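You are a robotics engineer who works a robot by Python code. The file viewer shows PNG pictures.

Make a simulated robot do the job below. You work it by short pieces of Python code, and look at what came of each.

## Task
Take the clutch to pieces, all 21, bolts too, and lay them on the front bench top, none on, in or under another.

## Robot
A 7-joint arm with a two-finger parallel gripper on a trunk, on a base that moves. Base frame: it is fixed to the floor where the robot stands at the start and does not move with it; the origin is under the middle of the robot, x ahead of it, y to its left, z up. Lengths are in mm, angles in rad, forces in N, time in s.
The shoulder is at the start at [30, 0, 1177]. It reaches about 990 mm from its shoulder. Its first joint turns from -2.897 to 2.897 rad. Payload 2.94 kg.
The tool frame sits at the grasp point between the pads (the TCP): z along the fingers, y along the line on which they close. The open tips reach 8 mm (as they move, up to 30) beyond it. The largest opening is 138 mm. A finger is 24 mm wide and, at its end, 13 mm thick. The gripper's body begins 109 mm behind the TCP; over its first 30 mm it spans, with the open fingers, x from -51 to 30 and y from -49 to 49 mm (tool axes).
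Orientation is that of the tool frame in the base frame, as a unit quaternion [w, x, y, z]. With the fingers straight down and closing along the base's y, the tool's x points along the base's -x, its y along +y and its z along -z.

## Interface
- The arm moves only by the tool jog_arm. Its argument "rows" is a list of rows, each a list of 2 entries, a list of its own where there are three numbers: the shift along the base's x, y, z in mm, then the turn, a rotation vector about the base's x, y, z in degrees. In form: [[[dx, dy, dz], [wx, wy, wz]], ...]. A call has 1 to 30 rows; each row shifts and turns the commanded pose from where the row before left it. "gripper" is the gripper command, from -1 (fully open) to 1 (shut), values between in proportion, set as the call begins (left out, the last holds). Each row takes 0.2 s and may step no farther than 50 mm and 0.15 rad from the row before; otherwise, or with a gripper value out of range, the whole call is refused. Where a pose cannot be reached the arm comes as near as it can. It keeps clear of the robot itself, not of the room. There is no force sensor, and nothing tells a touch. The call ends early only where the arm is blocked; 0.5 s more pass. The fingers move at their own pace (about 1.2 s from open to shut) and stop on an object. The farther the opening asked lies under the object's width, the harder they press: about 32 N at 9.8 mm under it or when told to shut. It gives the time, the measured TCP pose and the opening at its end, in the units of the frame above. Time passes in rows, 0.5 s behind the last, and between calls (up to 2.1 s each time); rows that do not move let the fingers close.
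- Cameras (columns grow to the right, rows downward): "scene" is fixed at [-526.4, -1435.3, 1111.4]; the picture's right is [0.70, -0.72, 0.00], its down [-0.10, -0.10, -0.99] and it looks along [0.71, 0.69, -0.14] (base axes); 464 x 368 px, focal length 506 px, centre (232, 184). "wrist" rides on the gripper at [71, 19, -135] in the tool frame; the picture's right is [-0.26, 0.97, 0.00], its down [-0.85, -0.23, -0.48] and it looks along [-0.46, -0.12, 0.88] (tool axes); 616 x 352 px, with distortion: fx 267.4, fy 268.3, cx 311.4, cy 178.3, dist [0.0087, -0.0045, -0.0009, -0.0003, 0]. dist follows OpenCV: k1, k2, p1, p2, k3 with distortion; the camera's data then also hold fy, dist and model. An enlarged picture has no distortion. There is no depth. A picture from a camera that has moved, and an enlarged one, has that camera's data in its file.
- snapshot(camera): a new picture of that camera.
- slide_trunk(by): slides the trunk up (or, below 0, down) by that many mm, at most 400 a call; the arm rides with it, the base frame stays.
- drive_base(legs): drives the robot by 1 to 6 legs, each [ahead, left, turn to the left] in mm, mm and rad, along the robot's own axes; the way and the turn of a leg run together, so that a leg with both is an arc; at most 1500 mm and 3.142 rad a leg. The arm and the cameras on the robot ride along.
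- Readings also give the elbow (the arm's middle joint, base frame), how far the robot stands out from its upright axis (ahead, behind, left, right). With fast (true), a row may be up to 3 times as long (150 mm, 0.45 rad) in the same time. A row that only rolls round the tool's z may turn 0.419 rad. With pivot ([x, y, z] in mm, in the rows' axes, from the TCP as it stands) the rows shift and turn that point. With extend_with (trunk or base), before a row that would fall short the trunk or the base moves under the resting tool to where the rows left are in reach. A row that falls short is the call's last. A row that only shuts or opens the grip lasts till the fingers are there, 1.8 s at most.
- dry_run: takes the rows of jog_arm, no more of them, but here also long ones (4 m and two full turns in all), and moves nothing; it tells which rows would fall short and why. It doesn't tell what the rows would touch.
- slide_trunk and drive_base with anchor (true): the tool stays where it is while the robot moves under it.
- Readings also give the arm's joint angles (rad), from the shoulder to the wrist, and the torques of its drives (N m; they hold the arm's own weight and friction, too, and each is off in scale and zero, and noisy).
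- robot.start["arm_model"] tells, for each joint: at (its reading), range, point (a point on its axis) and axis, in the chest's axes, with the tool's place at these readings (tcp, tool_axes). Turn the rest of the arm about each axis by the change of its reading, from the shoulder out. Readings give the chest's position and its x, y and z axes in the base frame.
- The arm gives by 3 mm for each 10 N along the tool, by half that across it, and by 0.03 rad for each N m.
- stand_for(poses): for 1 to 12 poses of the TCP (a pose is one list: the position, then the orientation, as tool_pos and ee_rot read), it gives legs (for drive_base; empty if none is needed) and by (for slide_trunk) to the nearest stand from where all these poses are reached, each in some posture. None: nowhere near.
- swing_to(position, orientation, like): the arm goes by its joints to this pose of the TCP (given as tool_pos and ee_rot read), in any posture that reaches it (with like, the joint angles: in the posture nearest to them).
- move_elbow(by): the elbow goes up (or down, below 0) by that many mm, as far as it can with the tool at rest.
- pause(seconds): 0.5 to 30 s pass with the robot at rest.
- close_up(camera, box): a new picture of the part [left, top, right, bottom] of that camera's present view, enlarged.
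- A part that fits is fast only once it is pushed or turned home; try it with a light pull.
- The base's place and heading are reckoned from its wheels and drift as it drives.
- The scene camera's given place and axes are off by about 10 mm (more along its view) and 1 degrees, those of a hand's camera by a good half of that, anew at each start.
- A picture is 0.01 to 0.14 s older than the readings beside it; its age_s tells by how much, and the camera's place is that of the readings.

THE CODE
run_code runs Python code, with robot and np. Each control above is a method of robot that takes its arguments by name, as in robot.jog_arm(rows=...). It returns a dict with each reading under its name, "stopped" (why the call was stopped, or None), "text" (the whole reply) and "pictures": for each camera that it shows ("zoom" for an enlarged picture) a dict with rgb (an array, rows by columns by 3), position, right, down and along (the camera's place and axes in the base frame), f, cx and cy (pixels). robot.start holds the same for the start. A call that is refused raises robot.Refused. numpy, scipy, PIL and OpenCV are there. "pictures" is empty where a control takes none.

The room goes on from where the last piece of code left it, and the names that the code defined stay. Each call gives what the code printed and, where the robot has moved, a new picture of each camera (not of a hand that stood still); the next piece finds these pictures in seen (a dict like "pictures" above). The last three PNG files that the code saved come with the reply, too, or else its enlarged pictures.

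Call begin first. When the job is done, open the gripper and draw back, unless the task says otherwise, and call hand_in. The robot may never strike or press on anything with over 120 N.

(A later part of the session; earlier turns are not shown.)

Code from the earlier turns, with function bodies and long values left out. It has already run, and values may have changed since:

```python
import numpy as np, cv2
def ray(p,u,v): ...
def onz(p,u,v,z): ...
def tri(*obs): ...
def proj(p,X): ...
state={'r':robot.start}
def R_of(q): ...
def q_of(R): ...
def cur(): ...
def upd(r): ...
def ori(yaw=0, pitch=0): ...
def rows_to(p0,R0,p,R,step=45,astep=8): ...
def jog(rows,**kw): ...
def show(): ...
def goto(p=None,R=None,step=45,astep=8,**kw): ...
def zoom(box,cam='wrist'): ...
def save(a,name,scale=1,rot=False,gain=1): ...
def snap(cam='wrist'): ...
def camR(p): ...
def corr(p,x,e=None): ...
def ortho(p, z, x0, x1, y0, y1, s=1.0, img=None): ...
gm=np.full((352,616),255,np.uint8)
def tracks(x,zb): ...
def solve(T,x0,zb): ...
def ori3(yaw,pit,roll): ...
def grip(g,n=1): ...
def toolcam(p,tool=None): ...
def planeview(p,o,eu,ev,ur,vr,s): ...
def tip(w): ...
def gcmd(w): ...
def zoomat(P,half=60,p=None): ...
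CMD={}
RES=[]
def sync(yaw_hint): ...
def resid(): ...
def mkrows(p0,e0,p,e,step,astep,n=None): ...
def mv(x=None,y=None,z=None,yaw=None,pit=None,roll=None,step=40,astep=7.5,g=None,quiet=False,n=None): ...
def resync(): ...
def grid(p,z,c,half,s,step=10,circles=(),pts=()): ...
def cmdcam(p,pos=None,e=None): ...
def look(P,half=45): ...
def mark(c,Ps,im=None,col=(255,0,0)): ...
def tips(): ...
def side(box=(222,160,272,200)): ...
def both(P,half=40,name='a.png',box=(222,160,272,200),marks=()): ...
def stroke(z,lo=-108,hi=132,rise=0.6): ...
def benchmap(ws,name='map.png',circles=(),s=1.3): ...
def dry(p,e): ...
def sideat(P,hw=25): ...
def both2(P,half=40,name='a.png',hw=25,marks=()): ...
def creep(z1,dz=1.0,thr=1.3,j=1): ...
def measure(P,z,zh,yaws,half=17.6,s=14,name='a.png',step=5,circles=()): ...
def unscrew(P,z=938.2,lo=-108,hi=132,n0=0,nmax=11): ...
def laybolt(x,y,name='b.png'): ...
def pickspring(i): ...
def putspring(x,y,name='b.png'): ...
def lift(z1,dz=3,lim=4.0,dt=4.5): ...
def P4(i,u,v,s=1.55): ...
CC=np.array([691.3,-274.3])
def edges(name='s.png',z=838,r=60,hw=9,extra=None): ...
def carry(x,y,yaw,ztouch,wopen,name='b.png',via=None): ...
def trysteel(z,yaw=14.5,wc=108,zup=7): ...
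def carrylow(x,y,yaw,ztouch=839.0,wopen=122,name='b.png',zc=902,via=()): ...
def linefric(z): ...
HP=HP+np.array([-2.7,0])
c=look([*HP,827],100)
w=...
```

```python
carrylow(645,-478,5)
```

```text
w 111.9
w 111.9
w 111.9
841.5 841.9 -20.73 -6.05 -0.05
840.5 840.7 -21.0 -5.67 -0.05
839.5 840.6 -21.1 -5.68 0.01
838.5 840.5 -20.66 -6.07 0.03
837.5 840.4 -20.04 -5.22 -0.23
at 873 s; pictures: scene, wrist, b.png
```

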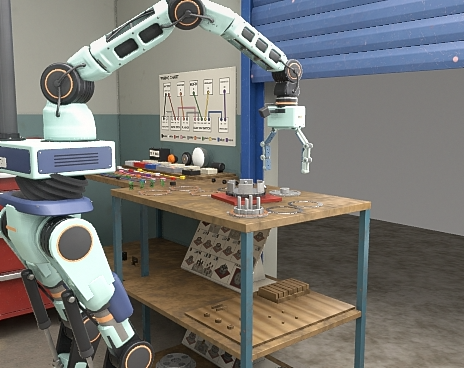

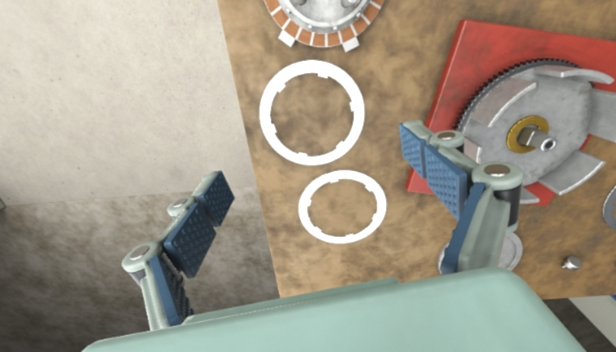

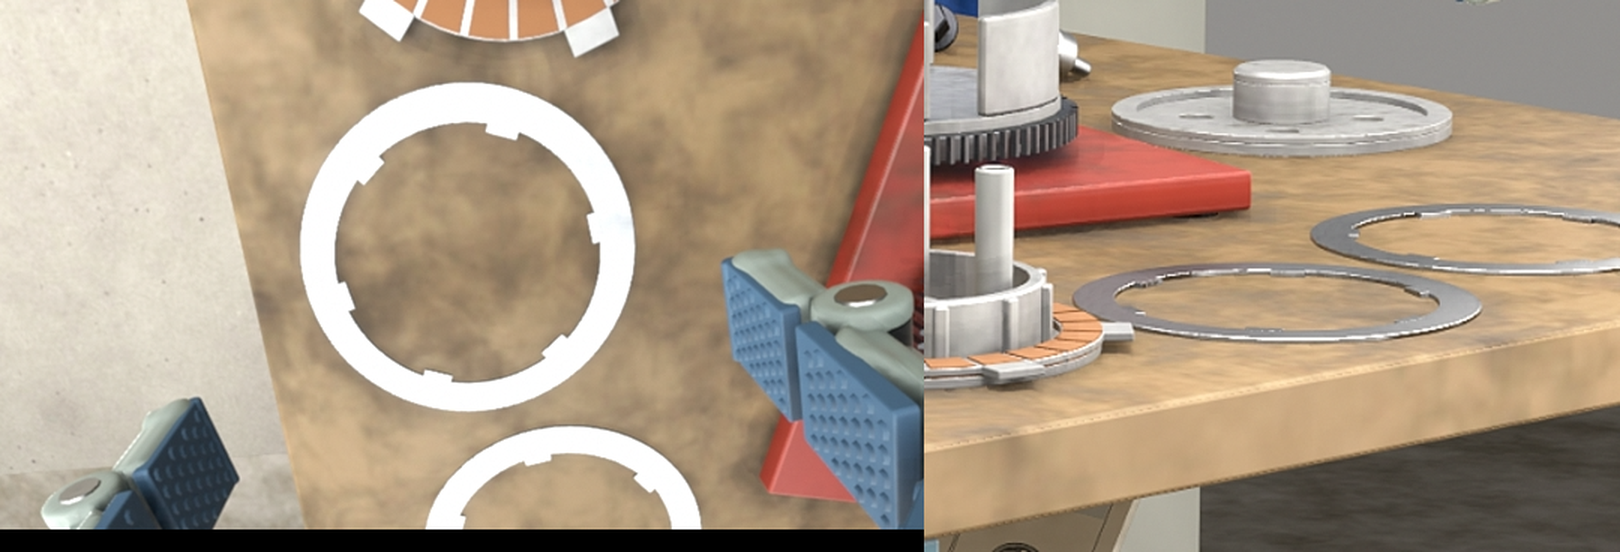

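```python
mv(*HP,950,yaw=-15.5,step=40,g=gcmd(137)); RES.clear()
for z in (900,880,860,848,842): mv(z=z,quiet=True,step=15)
print(np.mean(RES,0))
c=look([*HP,825],100); save(grid(c,825.5,HP,72,5,10,circles=[(*HP,56)],pts=[HP]),'o.png')
```

```text
at [ 525.9 -445.2  950. ] [-15.5   0.    0. ] res [-3.6  -2.3   0.9  -0.03 -0.23 -0.01] w 137.0 q7 0.038
[-1.74 -0.48  0.78  0.1  -0.13  0.08]
at 878 s; pictures: scene, wrist, o.png
```

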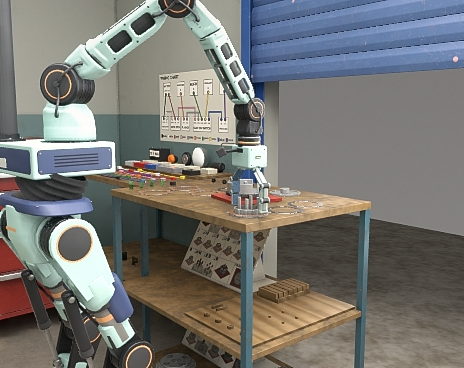

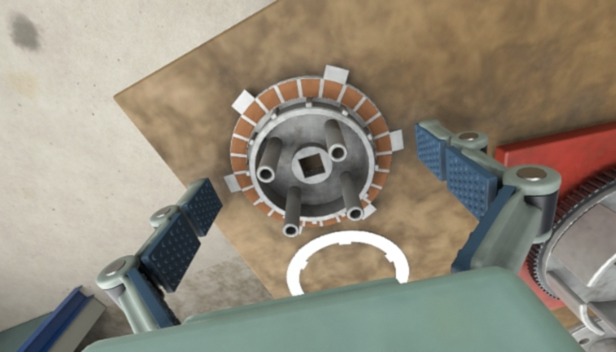

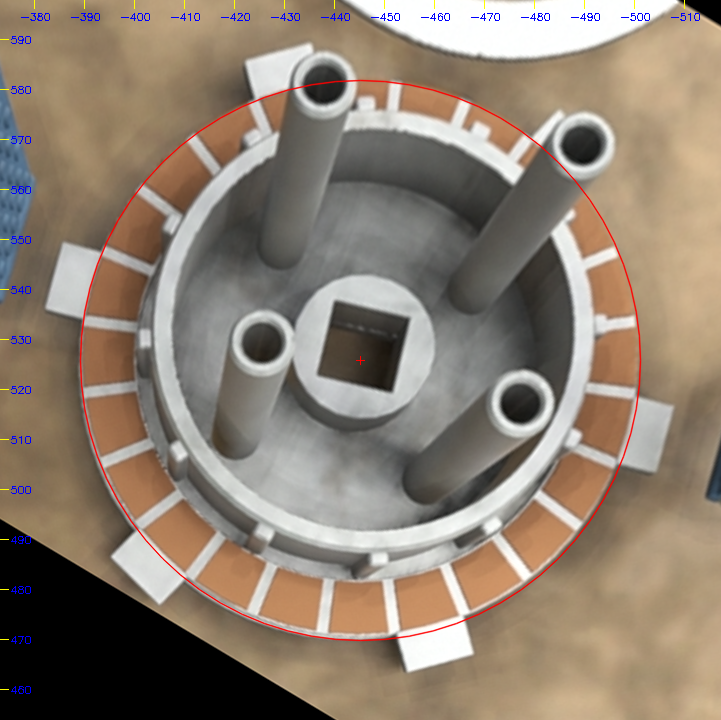

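```python
mv(526.2,-445.2,835.0,step=3.5)
w=grip(gcmd(115));print(w,resid())
mv(z=857,step=3); e1=edges(z=836); assert state['r']['width']>124
carry(548,-80,30,832.8,135)
```

```text
at [ 526.2 -445.2  835. ] [-15.5   0.    0. ] res [-1.4   0.2  -0.1   0.1  -0.13  0.1 ] w 137.0 q7 0.15
126.7 [-1.4   0.1   0.3   0.1  -0.13  0.1 ]
at [ 526.2 -445.2  857. ] [-15.5   0.    0. ] res [-2.   -0.7   1.2   0.1  -0.13  0.1 ] w 126.7 q7 0.126
w 126.7
835.3 837.2 -15.26 -3.82 -0.03
834.3 835.1 -16.01 -3.57 0.11
833.3 834.3 -15.2 -3.62 -0.08
832.3 833.8 -15.24 -3.3 0.02
831.3 833.6 -15.21 -3.23 -0.01
at 896 s; pictures: scene, wrist, s.png, b.png
```

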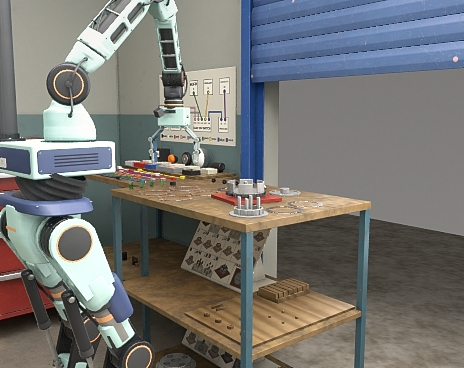

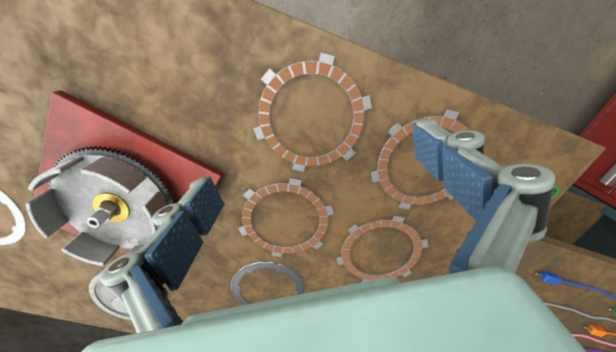

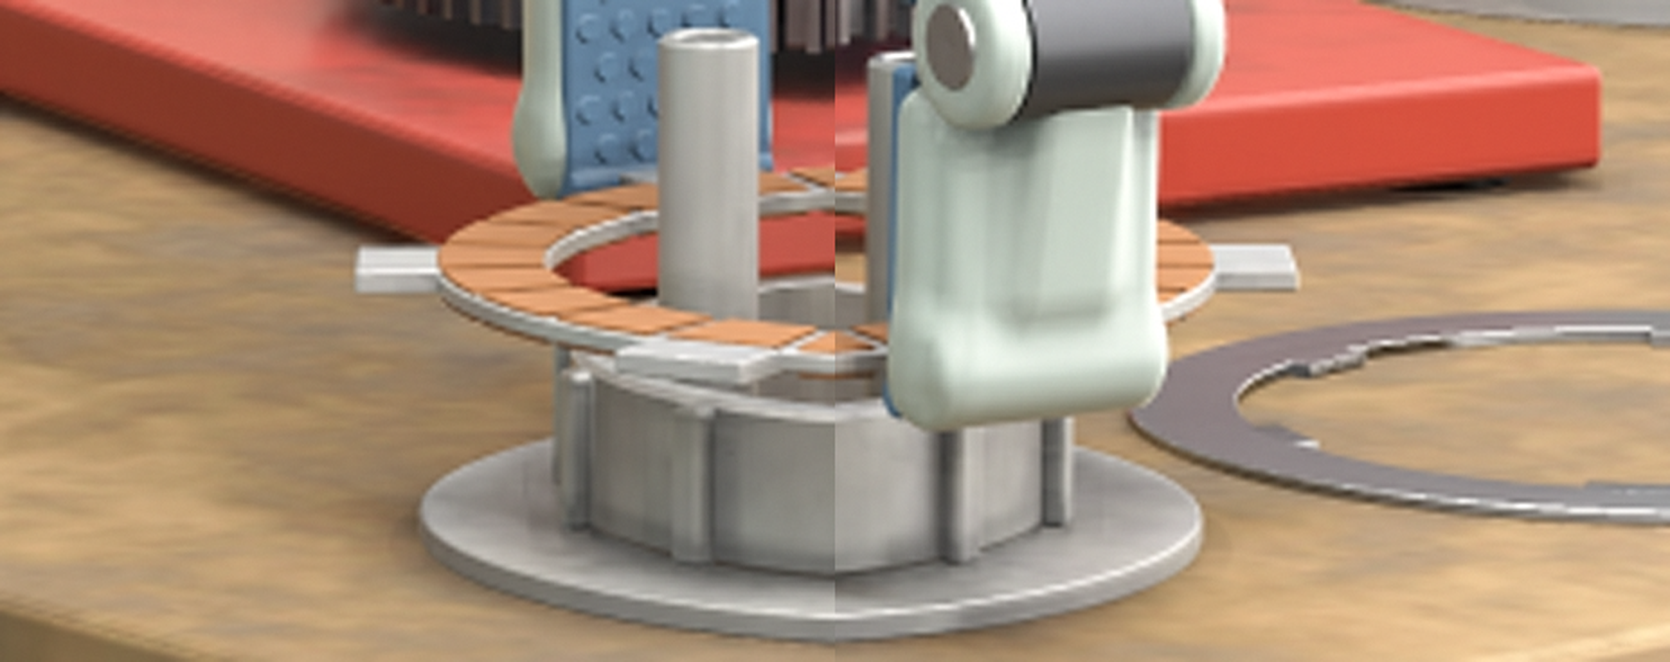

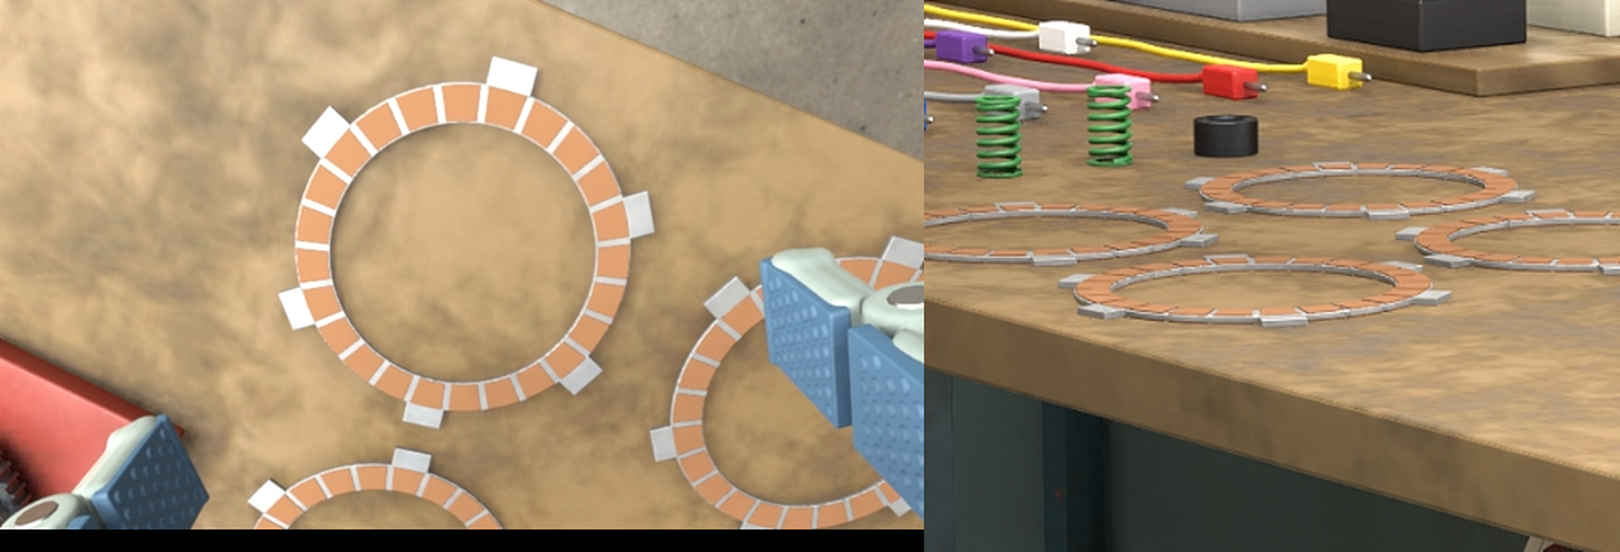

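```python
RES[:]=RES[-15:]; resync()
mv(*CC,950,yaw=45,pit=0,roll=0,g=gcmd(70))
cs=[]
for yaw,pit,p in [(45,0,(*CC,930)),(-45,0,(*CC,930)),(-135,0,(*CC,930)),(10,-12,(675,-276,935))]:
    mv(*p,yaw=yaw,pit=pit,astep=7.5);robot.pause(seconds=0.5)
    cs.append(look([*CC,853],40))
save(np.vstack([np.hstack([cs[0]['rgb'],cs[1]['rgb']]),np.hstack([cs[2]['rgb'],cs[3]['rgb']])]),'c.png',1.3)
save(np.hstack([grid(c,852.5,CC,28,8,5,circles=[(*CC,18)],pts=[CC]) for c in cs]),'o.png')
```

```text
bias [-1.14 -1.17  1.26  0.22 -0.07 -0.02] 15
at [ 691.3 -274.3  950. ] [45.  0.  0.] res [-0.4  -2.4  -0.8   0.19  0.45 -0.08] w 69.9 q7 -0.513
at [ 691.3 -274.3  930. ] [45.  0.  0.] res [ 0.6  -1.1   0.7   0.02  0.26 -0.23] w 69.9 q7 -0.499
at [ 691.3 -274.3  930. ] [-45.   0.   0.] res [-0.3   1.   -1.7   0.15  0.06 -0.13] w 69.9 q7 0.874
at [ 691.3 -274.3  930. ] [-135.    0.    0.] res [-0.8  -1.3  -0.6   0.21  0.09 -0.08] w 69.9 q7 2.225
at [ 675. -276.  935.] [ 10. -12.   0.] res [-0.3  -0.2  -0.7   0.05  0.25  0.27] w 69.9 q7 0.094
at 910 s; pictures: scene, wrist, c.png, o.png
```

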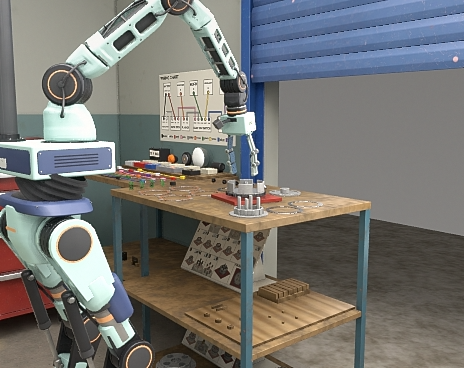

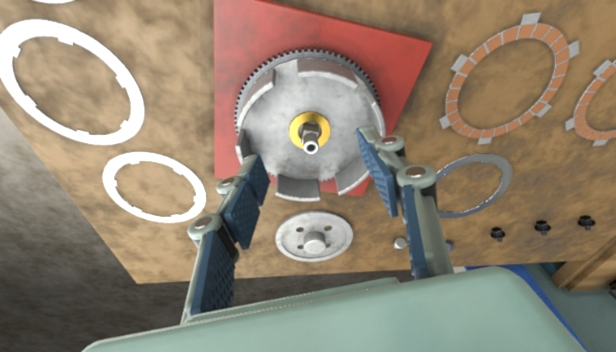

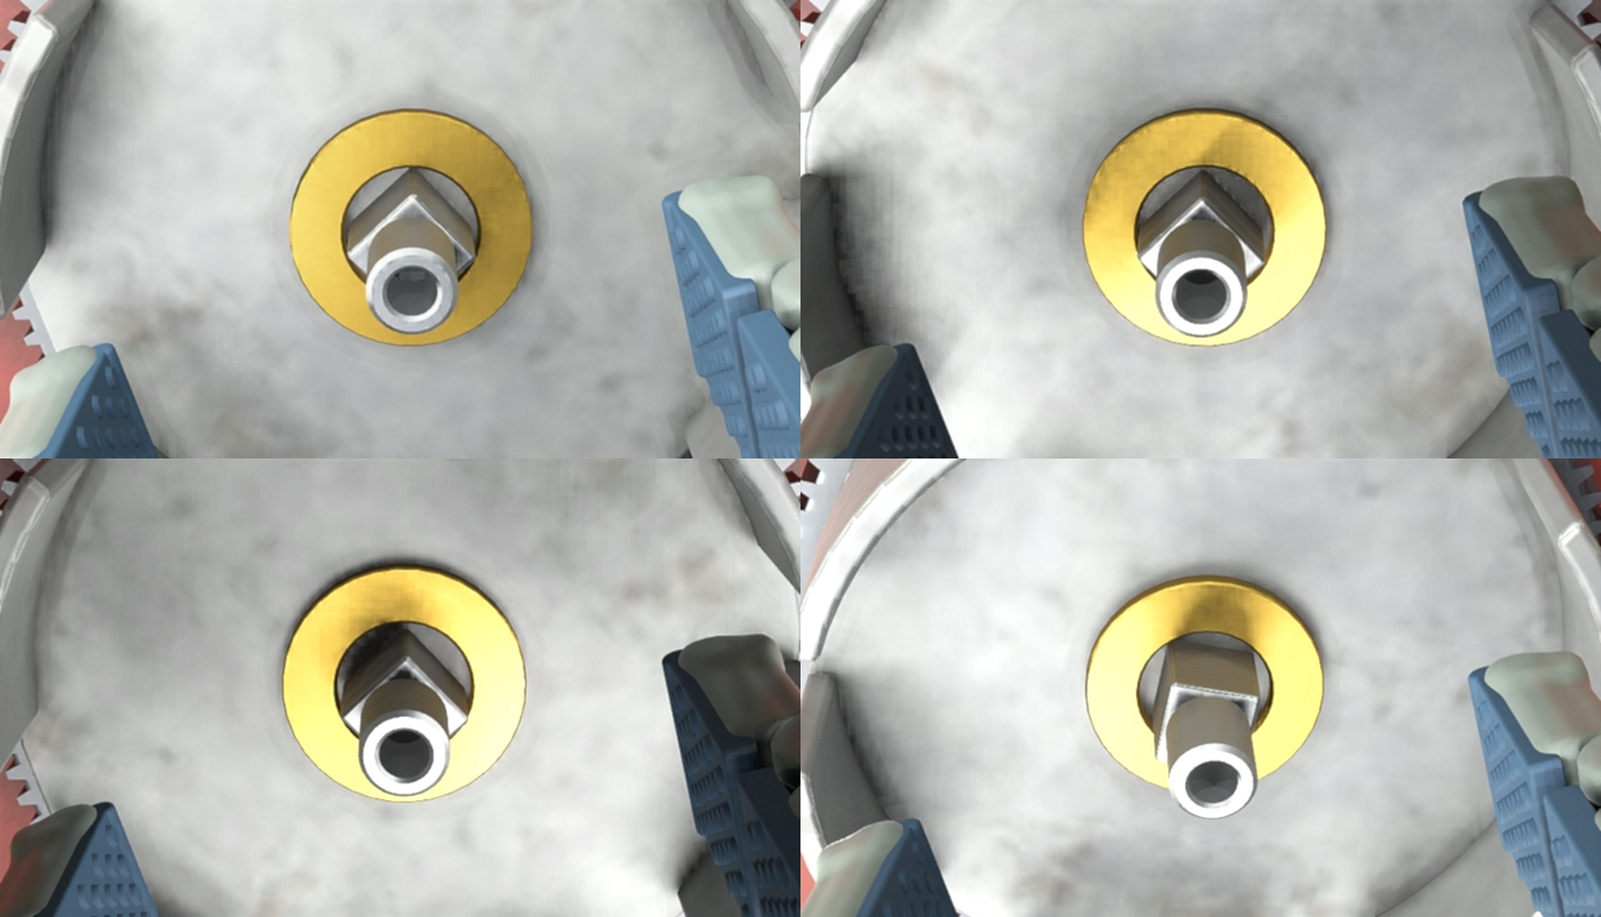

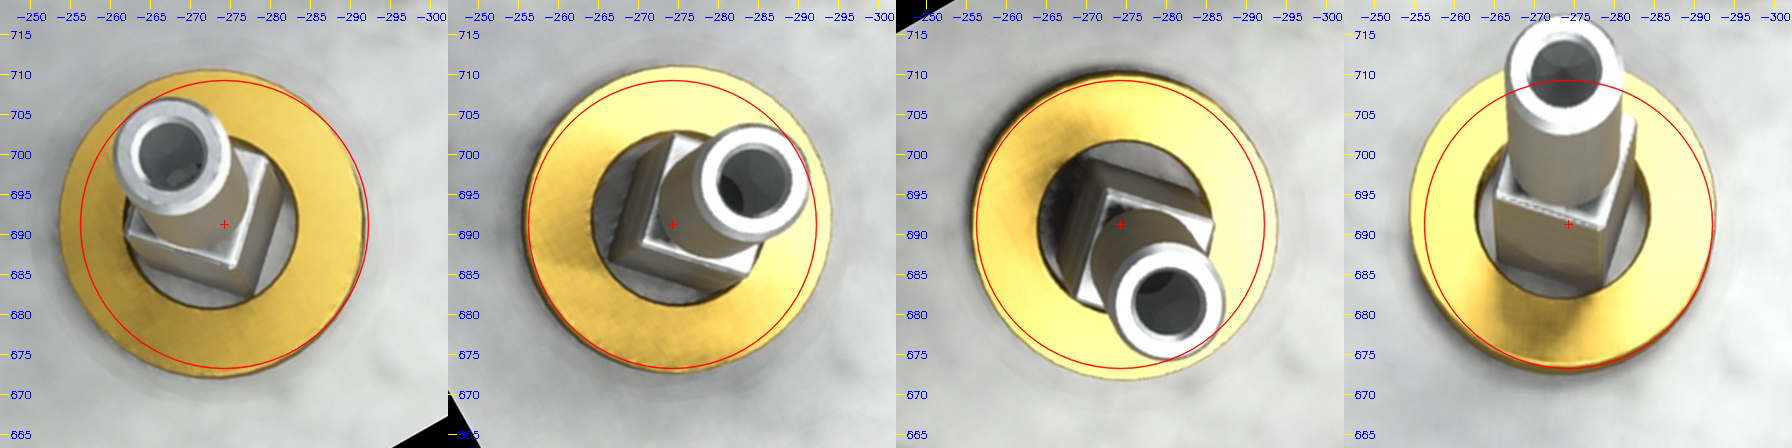

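```python
WP=np.array([691.3,-274.0])
mv(*WP,935,yaw=0,pit=0,g=gcmd(45)); mv(z=900,step=15); mv(z=887,step=5)
t=creep(878,0.8,1.3); zf=CMD['p'][2]
c0=look([*WP,854],45)
w=grip(gcmd(34)); robot.pause(seconds=0.5); print(w,resid(),state['r']['joint torques'])
c1=look([*WP,854],45)
save(np.hstack([c0['rgb'],c1['rgb']]),'c.png',1.5)
```

```text
at [ 691.3 -274.   935. ] [0. 0. 0.] res [ 0.4  -0.1   0.3  -0.11  0.11  0.  ] w 45.3 q7 0.201
at [ 691.3 -274.   900. ] [0. 0. 0.] res [ 1.8   0.3  -1.2  -0.11  0.    0.  ] w 45.3 q7 0.215
at [ 691.3 -274.   887. ] [0. 0. 0.] res [ 0.3  -0.6  -0.8  -0.11  0.    0.  ] w 45.3 q7 0.236
886.2 885.0 -18.88 -5.88 -0.13
885.4 884.4 -19.07 -5.75 -0.08
884.6 884.4 -19.35 -5.54 0.05
883.8 882.9 -19.17 -6.06 -0.13
883.0 882.0 -19.0 -5.87 -0.04
882.2 881.8 -18.11 -5.71 -0.06
881.4 881.8 -17.9 -5.77 -0.42
880.6 881.7 -17.3 -4.75 -0.3
touch
37.8 [ 0.2  -1.7   1.2   0.   -0.11  0.34] [0.81, -17.49, 4.2, -4.7, 0.1, -0.31, -0.03]
at 918 s; pictures: scene, wrist, c.png
```

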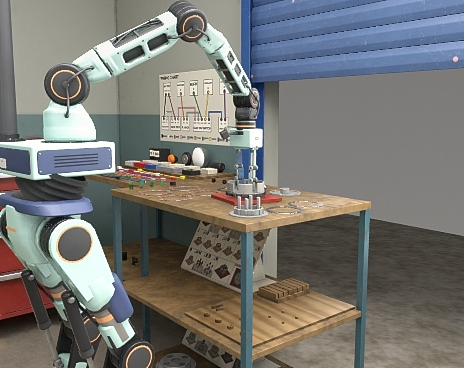

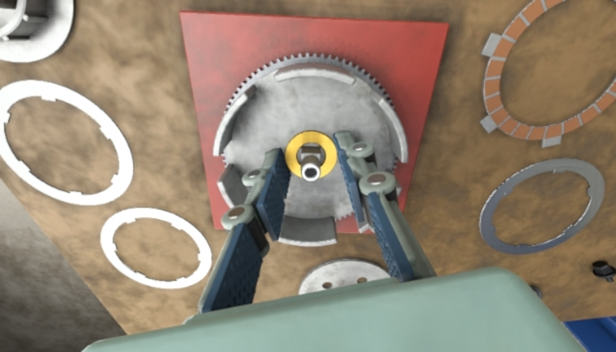

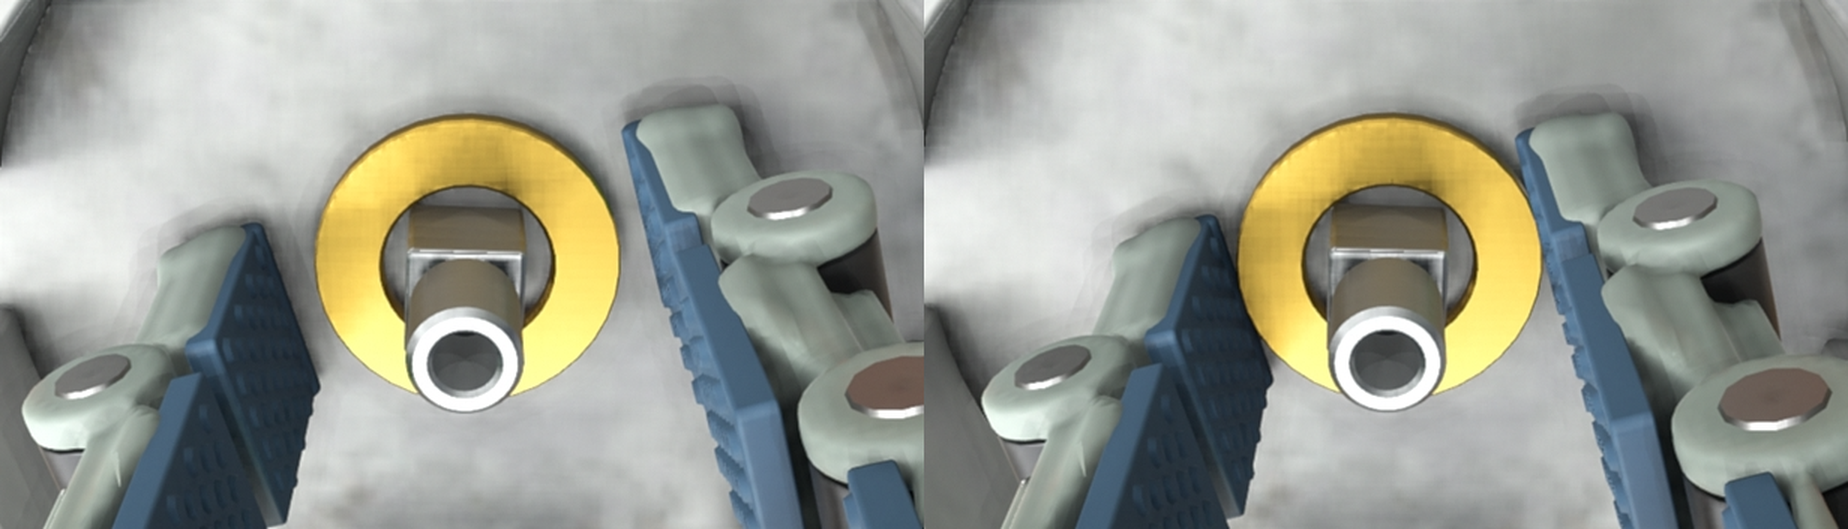

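```python
for z in (883,886,890,896):
    mv(z=z,step=1.5)
    if state['r']['width']<36: break
c,s=both2([*WP,868],45)
```

```text
at [ 691.3 -274.   883. ] [0. 0. 0.] res [ 0.2  -1.7  -1.2   0.   -0.11  0.34] w 37.8 q7 0.236
at [ 691.3 -274.   886. ] [0. 0. 0.] res [-0.4  -0.6  -2.1   0.   -0.11  0.23] w 37.8 q7 0.234
at [ 691.3 -274.   890. ] [0. 0. 0.] res [-0.9   0.1  -0.5   0.   -0.11  0.34] w 37.8 q7 0.23
at [ 691.3 -274.   896. ] [0. 0. 0.] res [ 0.6  -1.   -0.3   0.   -0.11  0.34] w 37.8 q7 0.227
at 921 s; pictures: scene, wrist, a.png
```

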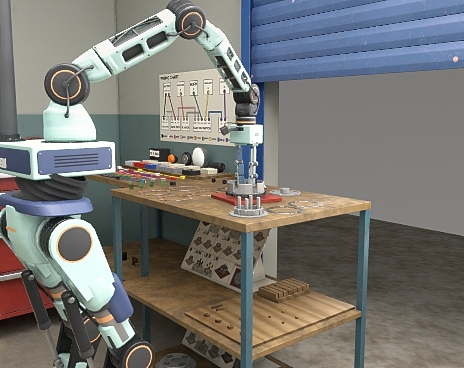

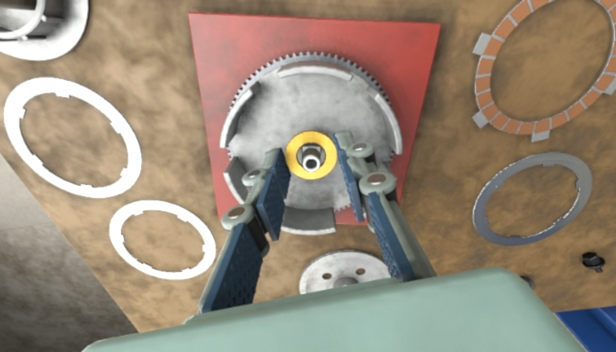

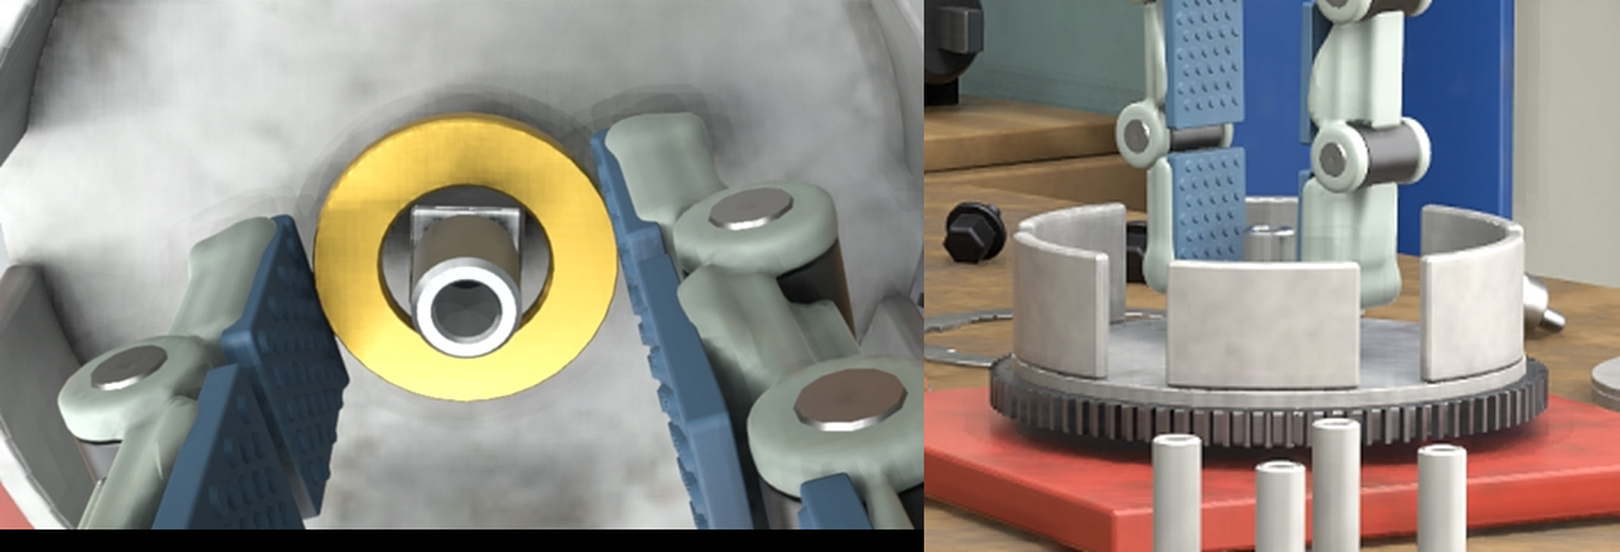

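```python
mv(z=930,step=4); assert state['r']['width']>36
mv(522,-235,930,step=15); mv(z=870,step=12); mv(z=853,step=5)
t=creep(846,0.8,1.1)
if t: mv(z=CMD['p'][2]+1)
grip(gcmd(48)); mv(z=865,step=8); mv(z=920,step=25)
c,s=both2([522,-235,822],60); mv(z=950)
```

```text
at [ 691.3 -274.   930. ] [0. 0. 0.] res [ 0.6  -0.1   0.8   0.   -0.11  0.23] w 37.8 q7 0.204
at [ 522. -235.  930.] [0. 0. 0.] res [ 0.5  -1.8  -0.9  -0.11  0.23  0.  ] w 37.8 q7 0.337
at [ 522. -235.  870.] [0. 0. 0.] res [-0.2  -0.5  -1.3   0.    0.46  0.11] w 37.8 q7 0.456
at [ 522. -235.  853.] [0. 0. 0.] res [-0.8  -1.3  -1.4   0.    0.46  0.11] w 37.8 q7 0.482
852.2 851.5 -15.02 -3.39 0.01
851.4 851.2 -14.38 -3.57 -0.08
850.6 850.4 -14.54 -3.4 -0.07
849.8 850.4 -12.96 -3.24 -0.23
touch
at [ 522.  -235.   850.8] [0. 0. 0.] res [ 2.   -1.4  -0.4   0.    0.46  0.11] w 37.8 q7 0.485
at [ 522. -235.  865.] [0. 0. 0.] res [-0.2  -0.8  -0.3   0.34 -0.11  0.11] w 47.9 q7 0.456
at [ 522. -235.  920.] [0. 0. 0.] res [ 1.1  -2.3  -1.    0.34 -0.11  0.11] w 47.9 q7 0.356
at [ 522. -235.  950.] [0. 0. 0.] res [ 0.6  -1.6  -1.4   0.34 -0.11  0.11] w 47.9 q7 0.295
at 934 s; pictures: scene, wrist, a.png
```

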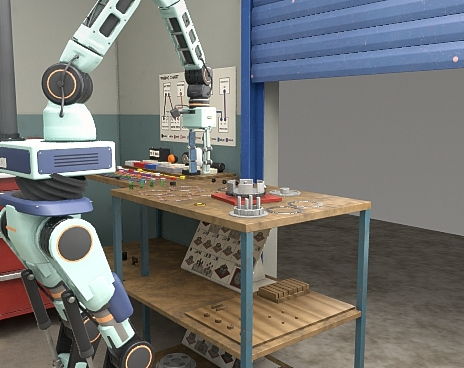

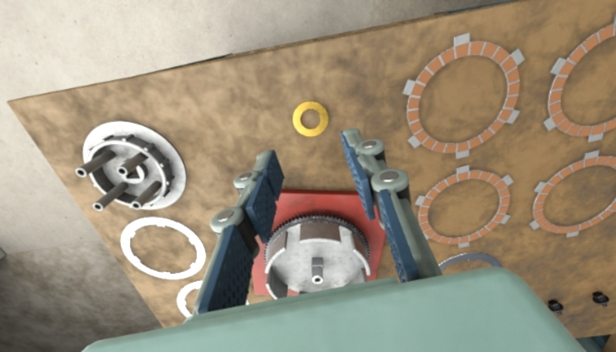

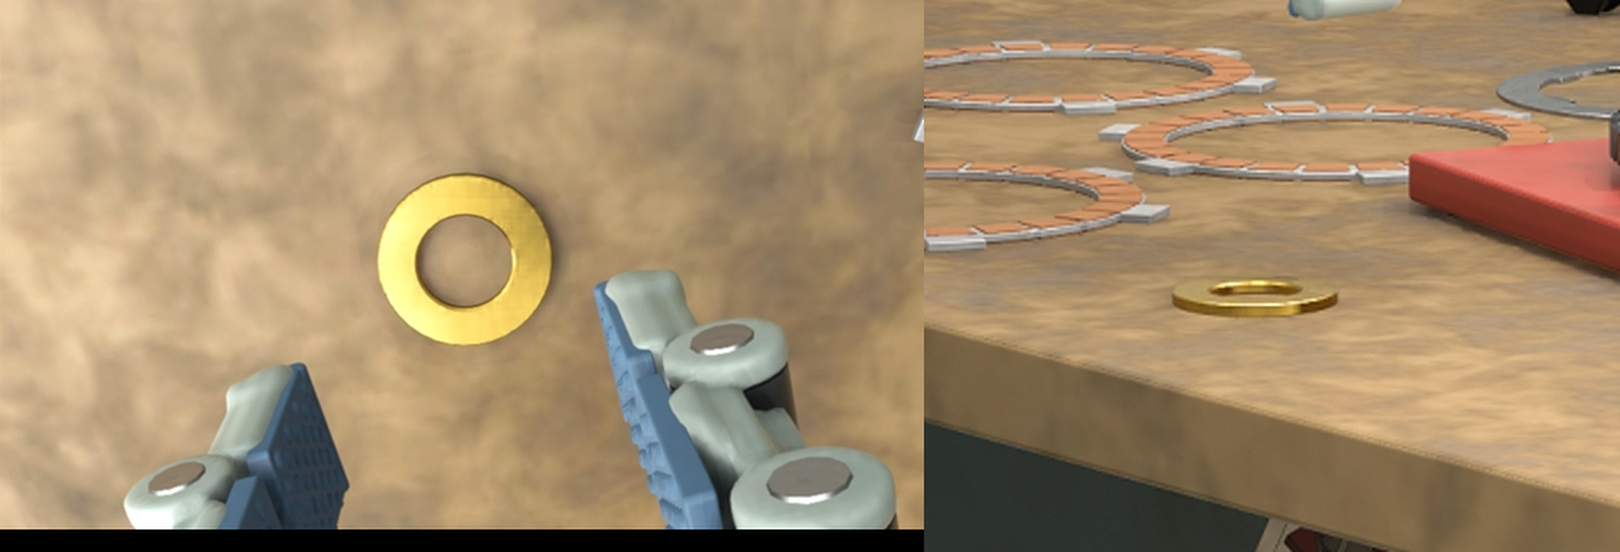

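```python
grip(-1)
sv=[]
for p,pit in [((600,-420,1080),15),((740,-330,1080),8),((620,-150,1080),15),((740,-80,1080),5),((620,110,1080),15)]:
    mv(*p,yaw=15,pit=pit,quiet=True); robot.pause(seconds=0.5)
    c=cmdcam(snap()); sv.append(c)
s=1.6
acc=None;best=None
xs=np.arange(1060,400,-1/s); ys=np.arange(320,-620,-1/s); XX,YY=np.meshgrid(xs,ys,indexing='ij')
for c in sv:
    o=ortho(c,821,400,1060,-620,320,s); m=ortho(c,821,400,1060,-620,320,s,cv2.erode(gm,np.ones((3,3)),borderValue=0))>250
    d=np.hypot(XX-c['position'][0],YY-c['position'][1]); d[~m]=1e9
    if acc is None: acc=o.copy();best=d
    else: k=d<best; acc[k]=o[k]; best=np.minimum(best,d)
for x in range(400,1060,50): cv2.putText(acc,str(x),(4,int((1060-x)*s)+4),0,0.45,(0,255,255))
for y in range(-600,320,50): cv2.putText(acc,str(y),(int((320-y)*s)-14,14),0,0.45,(0,255,255))
save(acc,'map.png')
```

```text
at 945 s; pictures: scene, wrist, map.png
```

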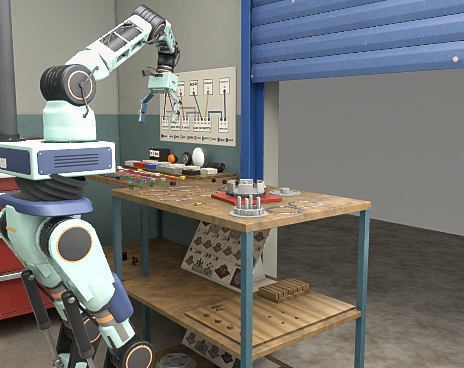

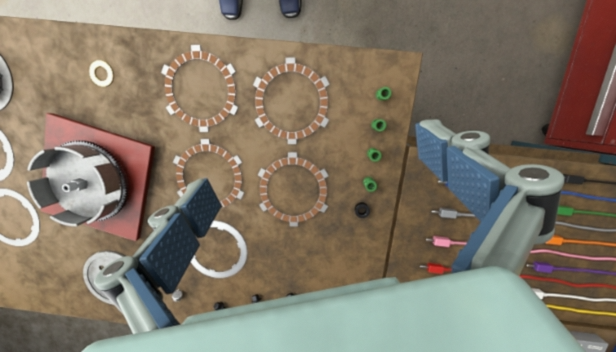

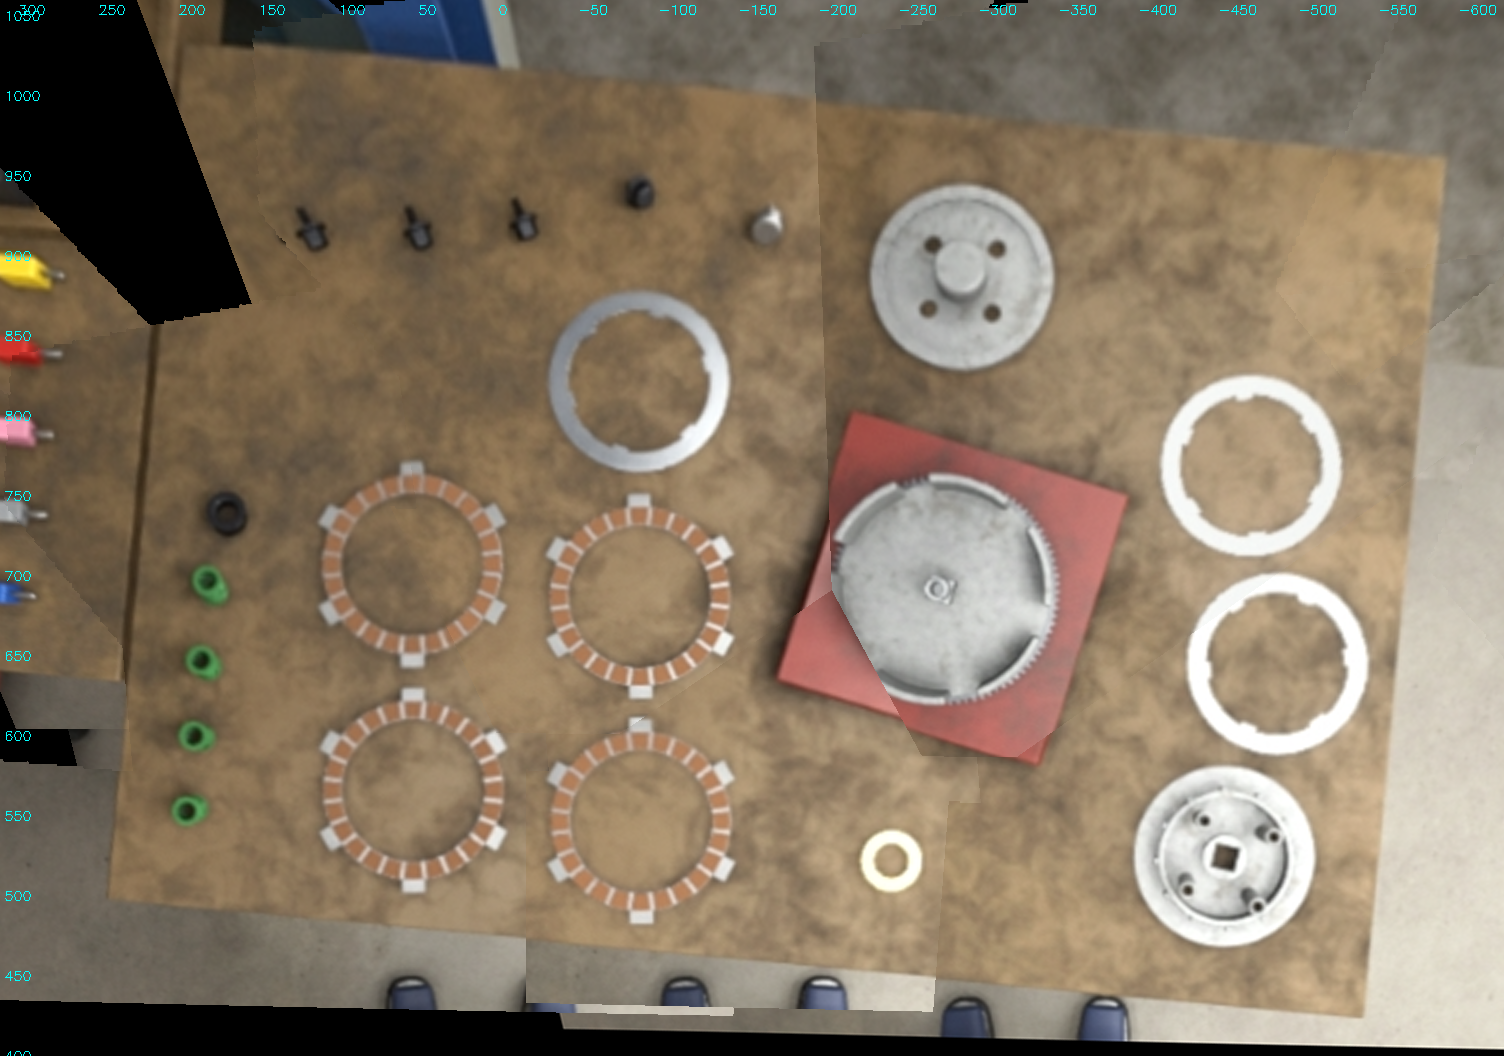

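```python
mv(430,-200,1180,yaw=15,pit=0,g=-1); robot.pause(seconds=3)
a=zoom([100,150,380,250],'scene'); save(a['rgb'],'a.png',2.5)
print(state['r']['width'])
```

```text
at [ 430. -200. 1180.] [15.  0.  0.] res [ 1.2  -0.7   0.    0.11  0.01 -0.05] w 137.9 q7 -0.209
137.9
at 952 s; pictures: scene, wrist, a.png
```

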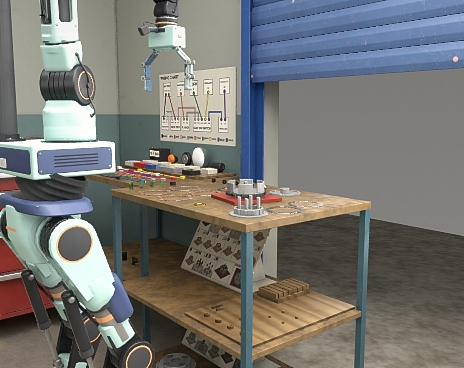

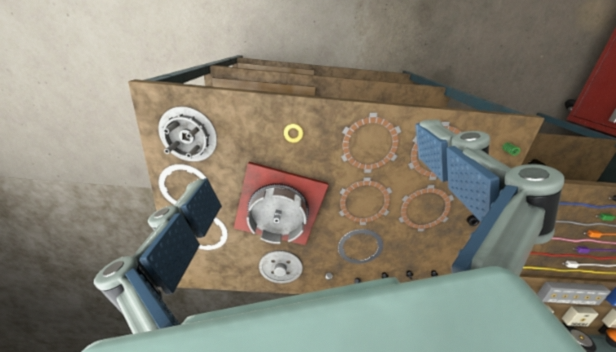

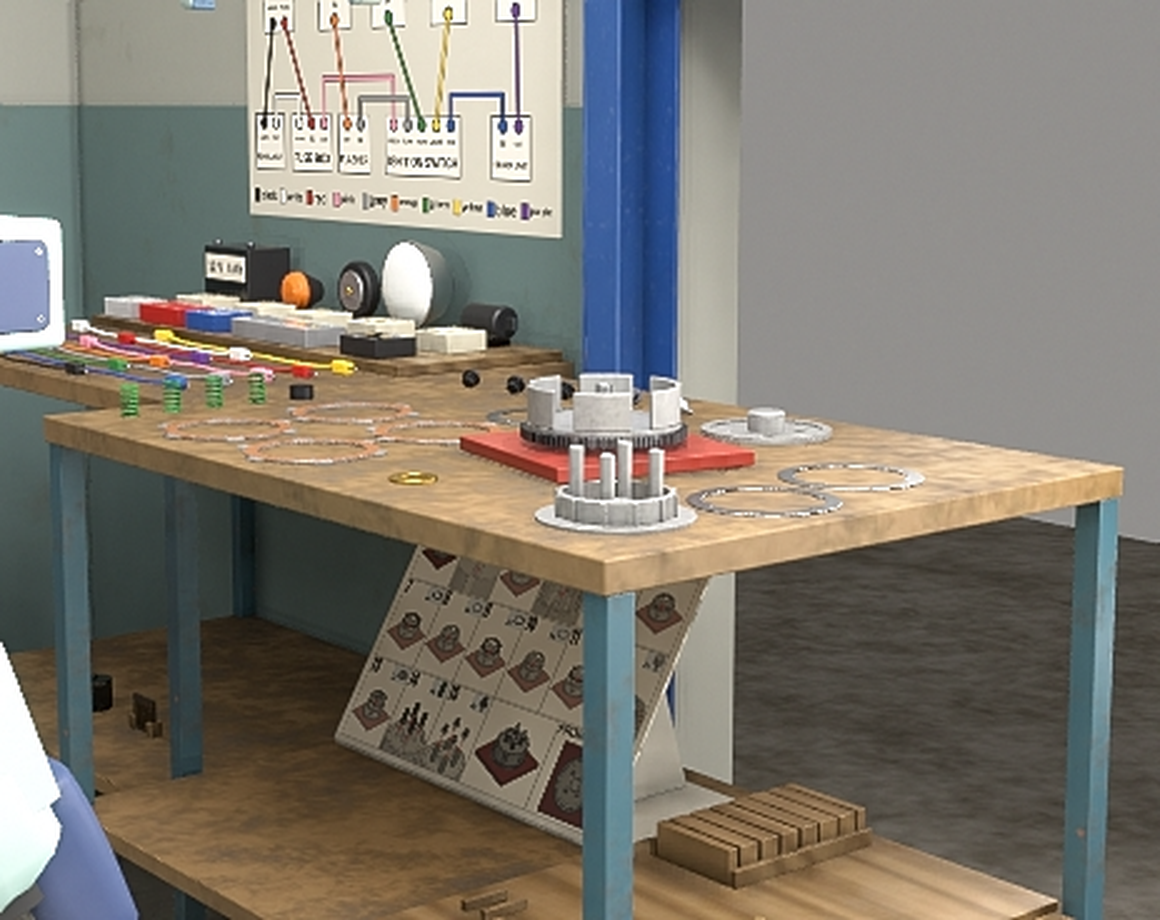

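Request:
hand_in()

```text
Handed in.
```

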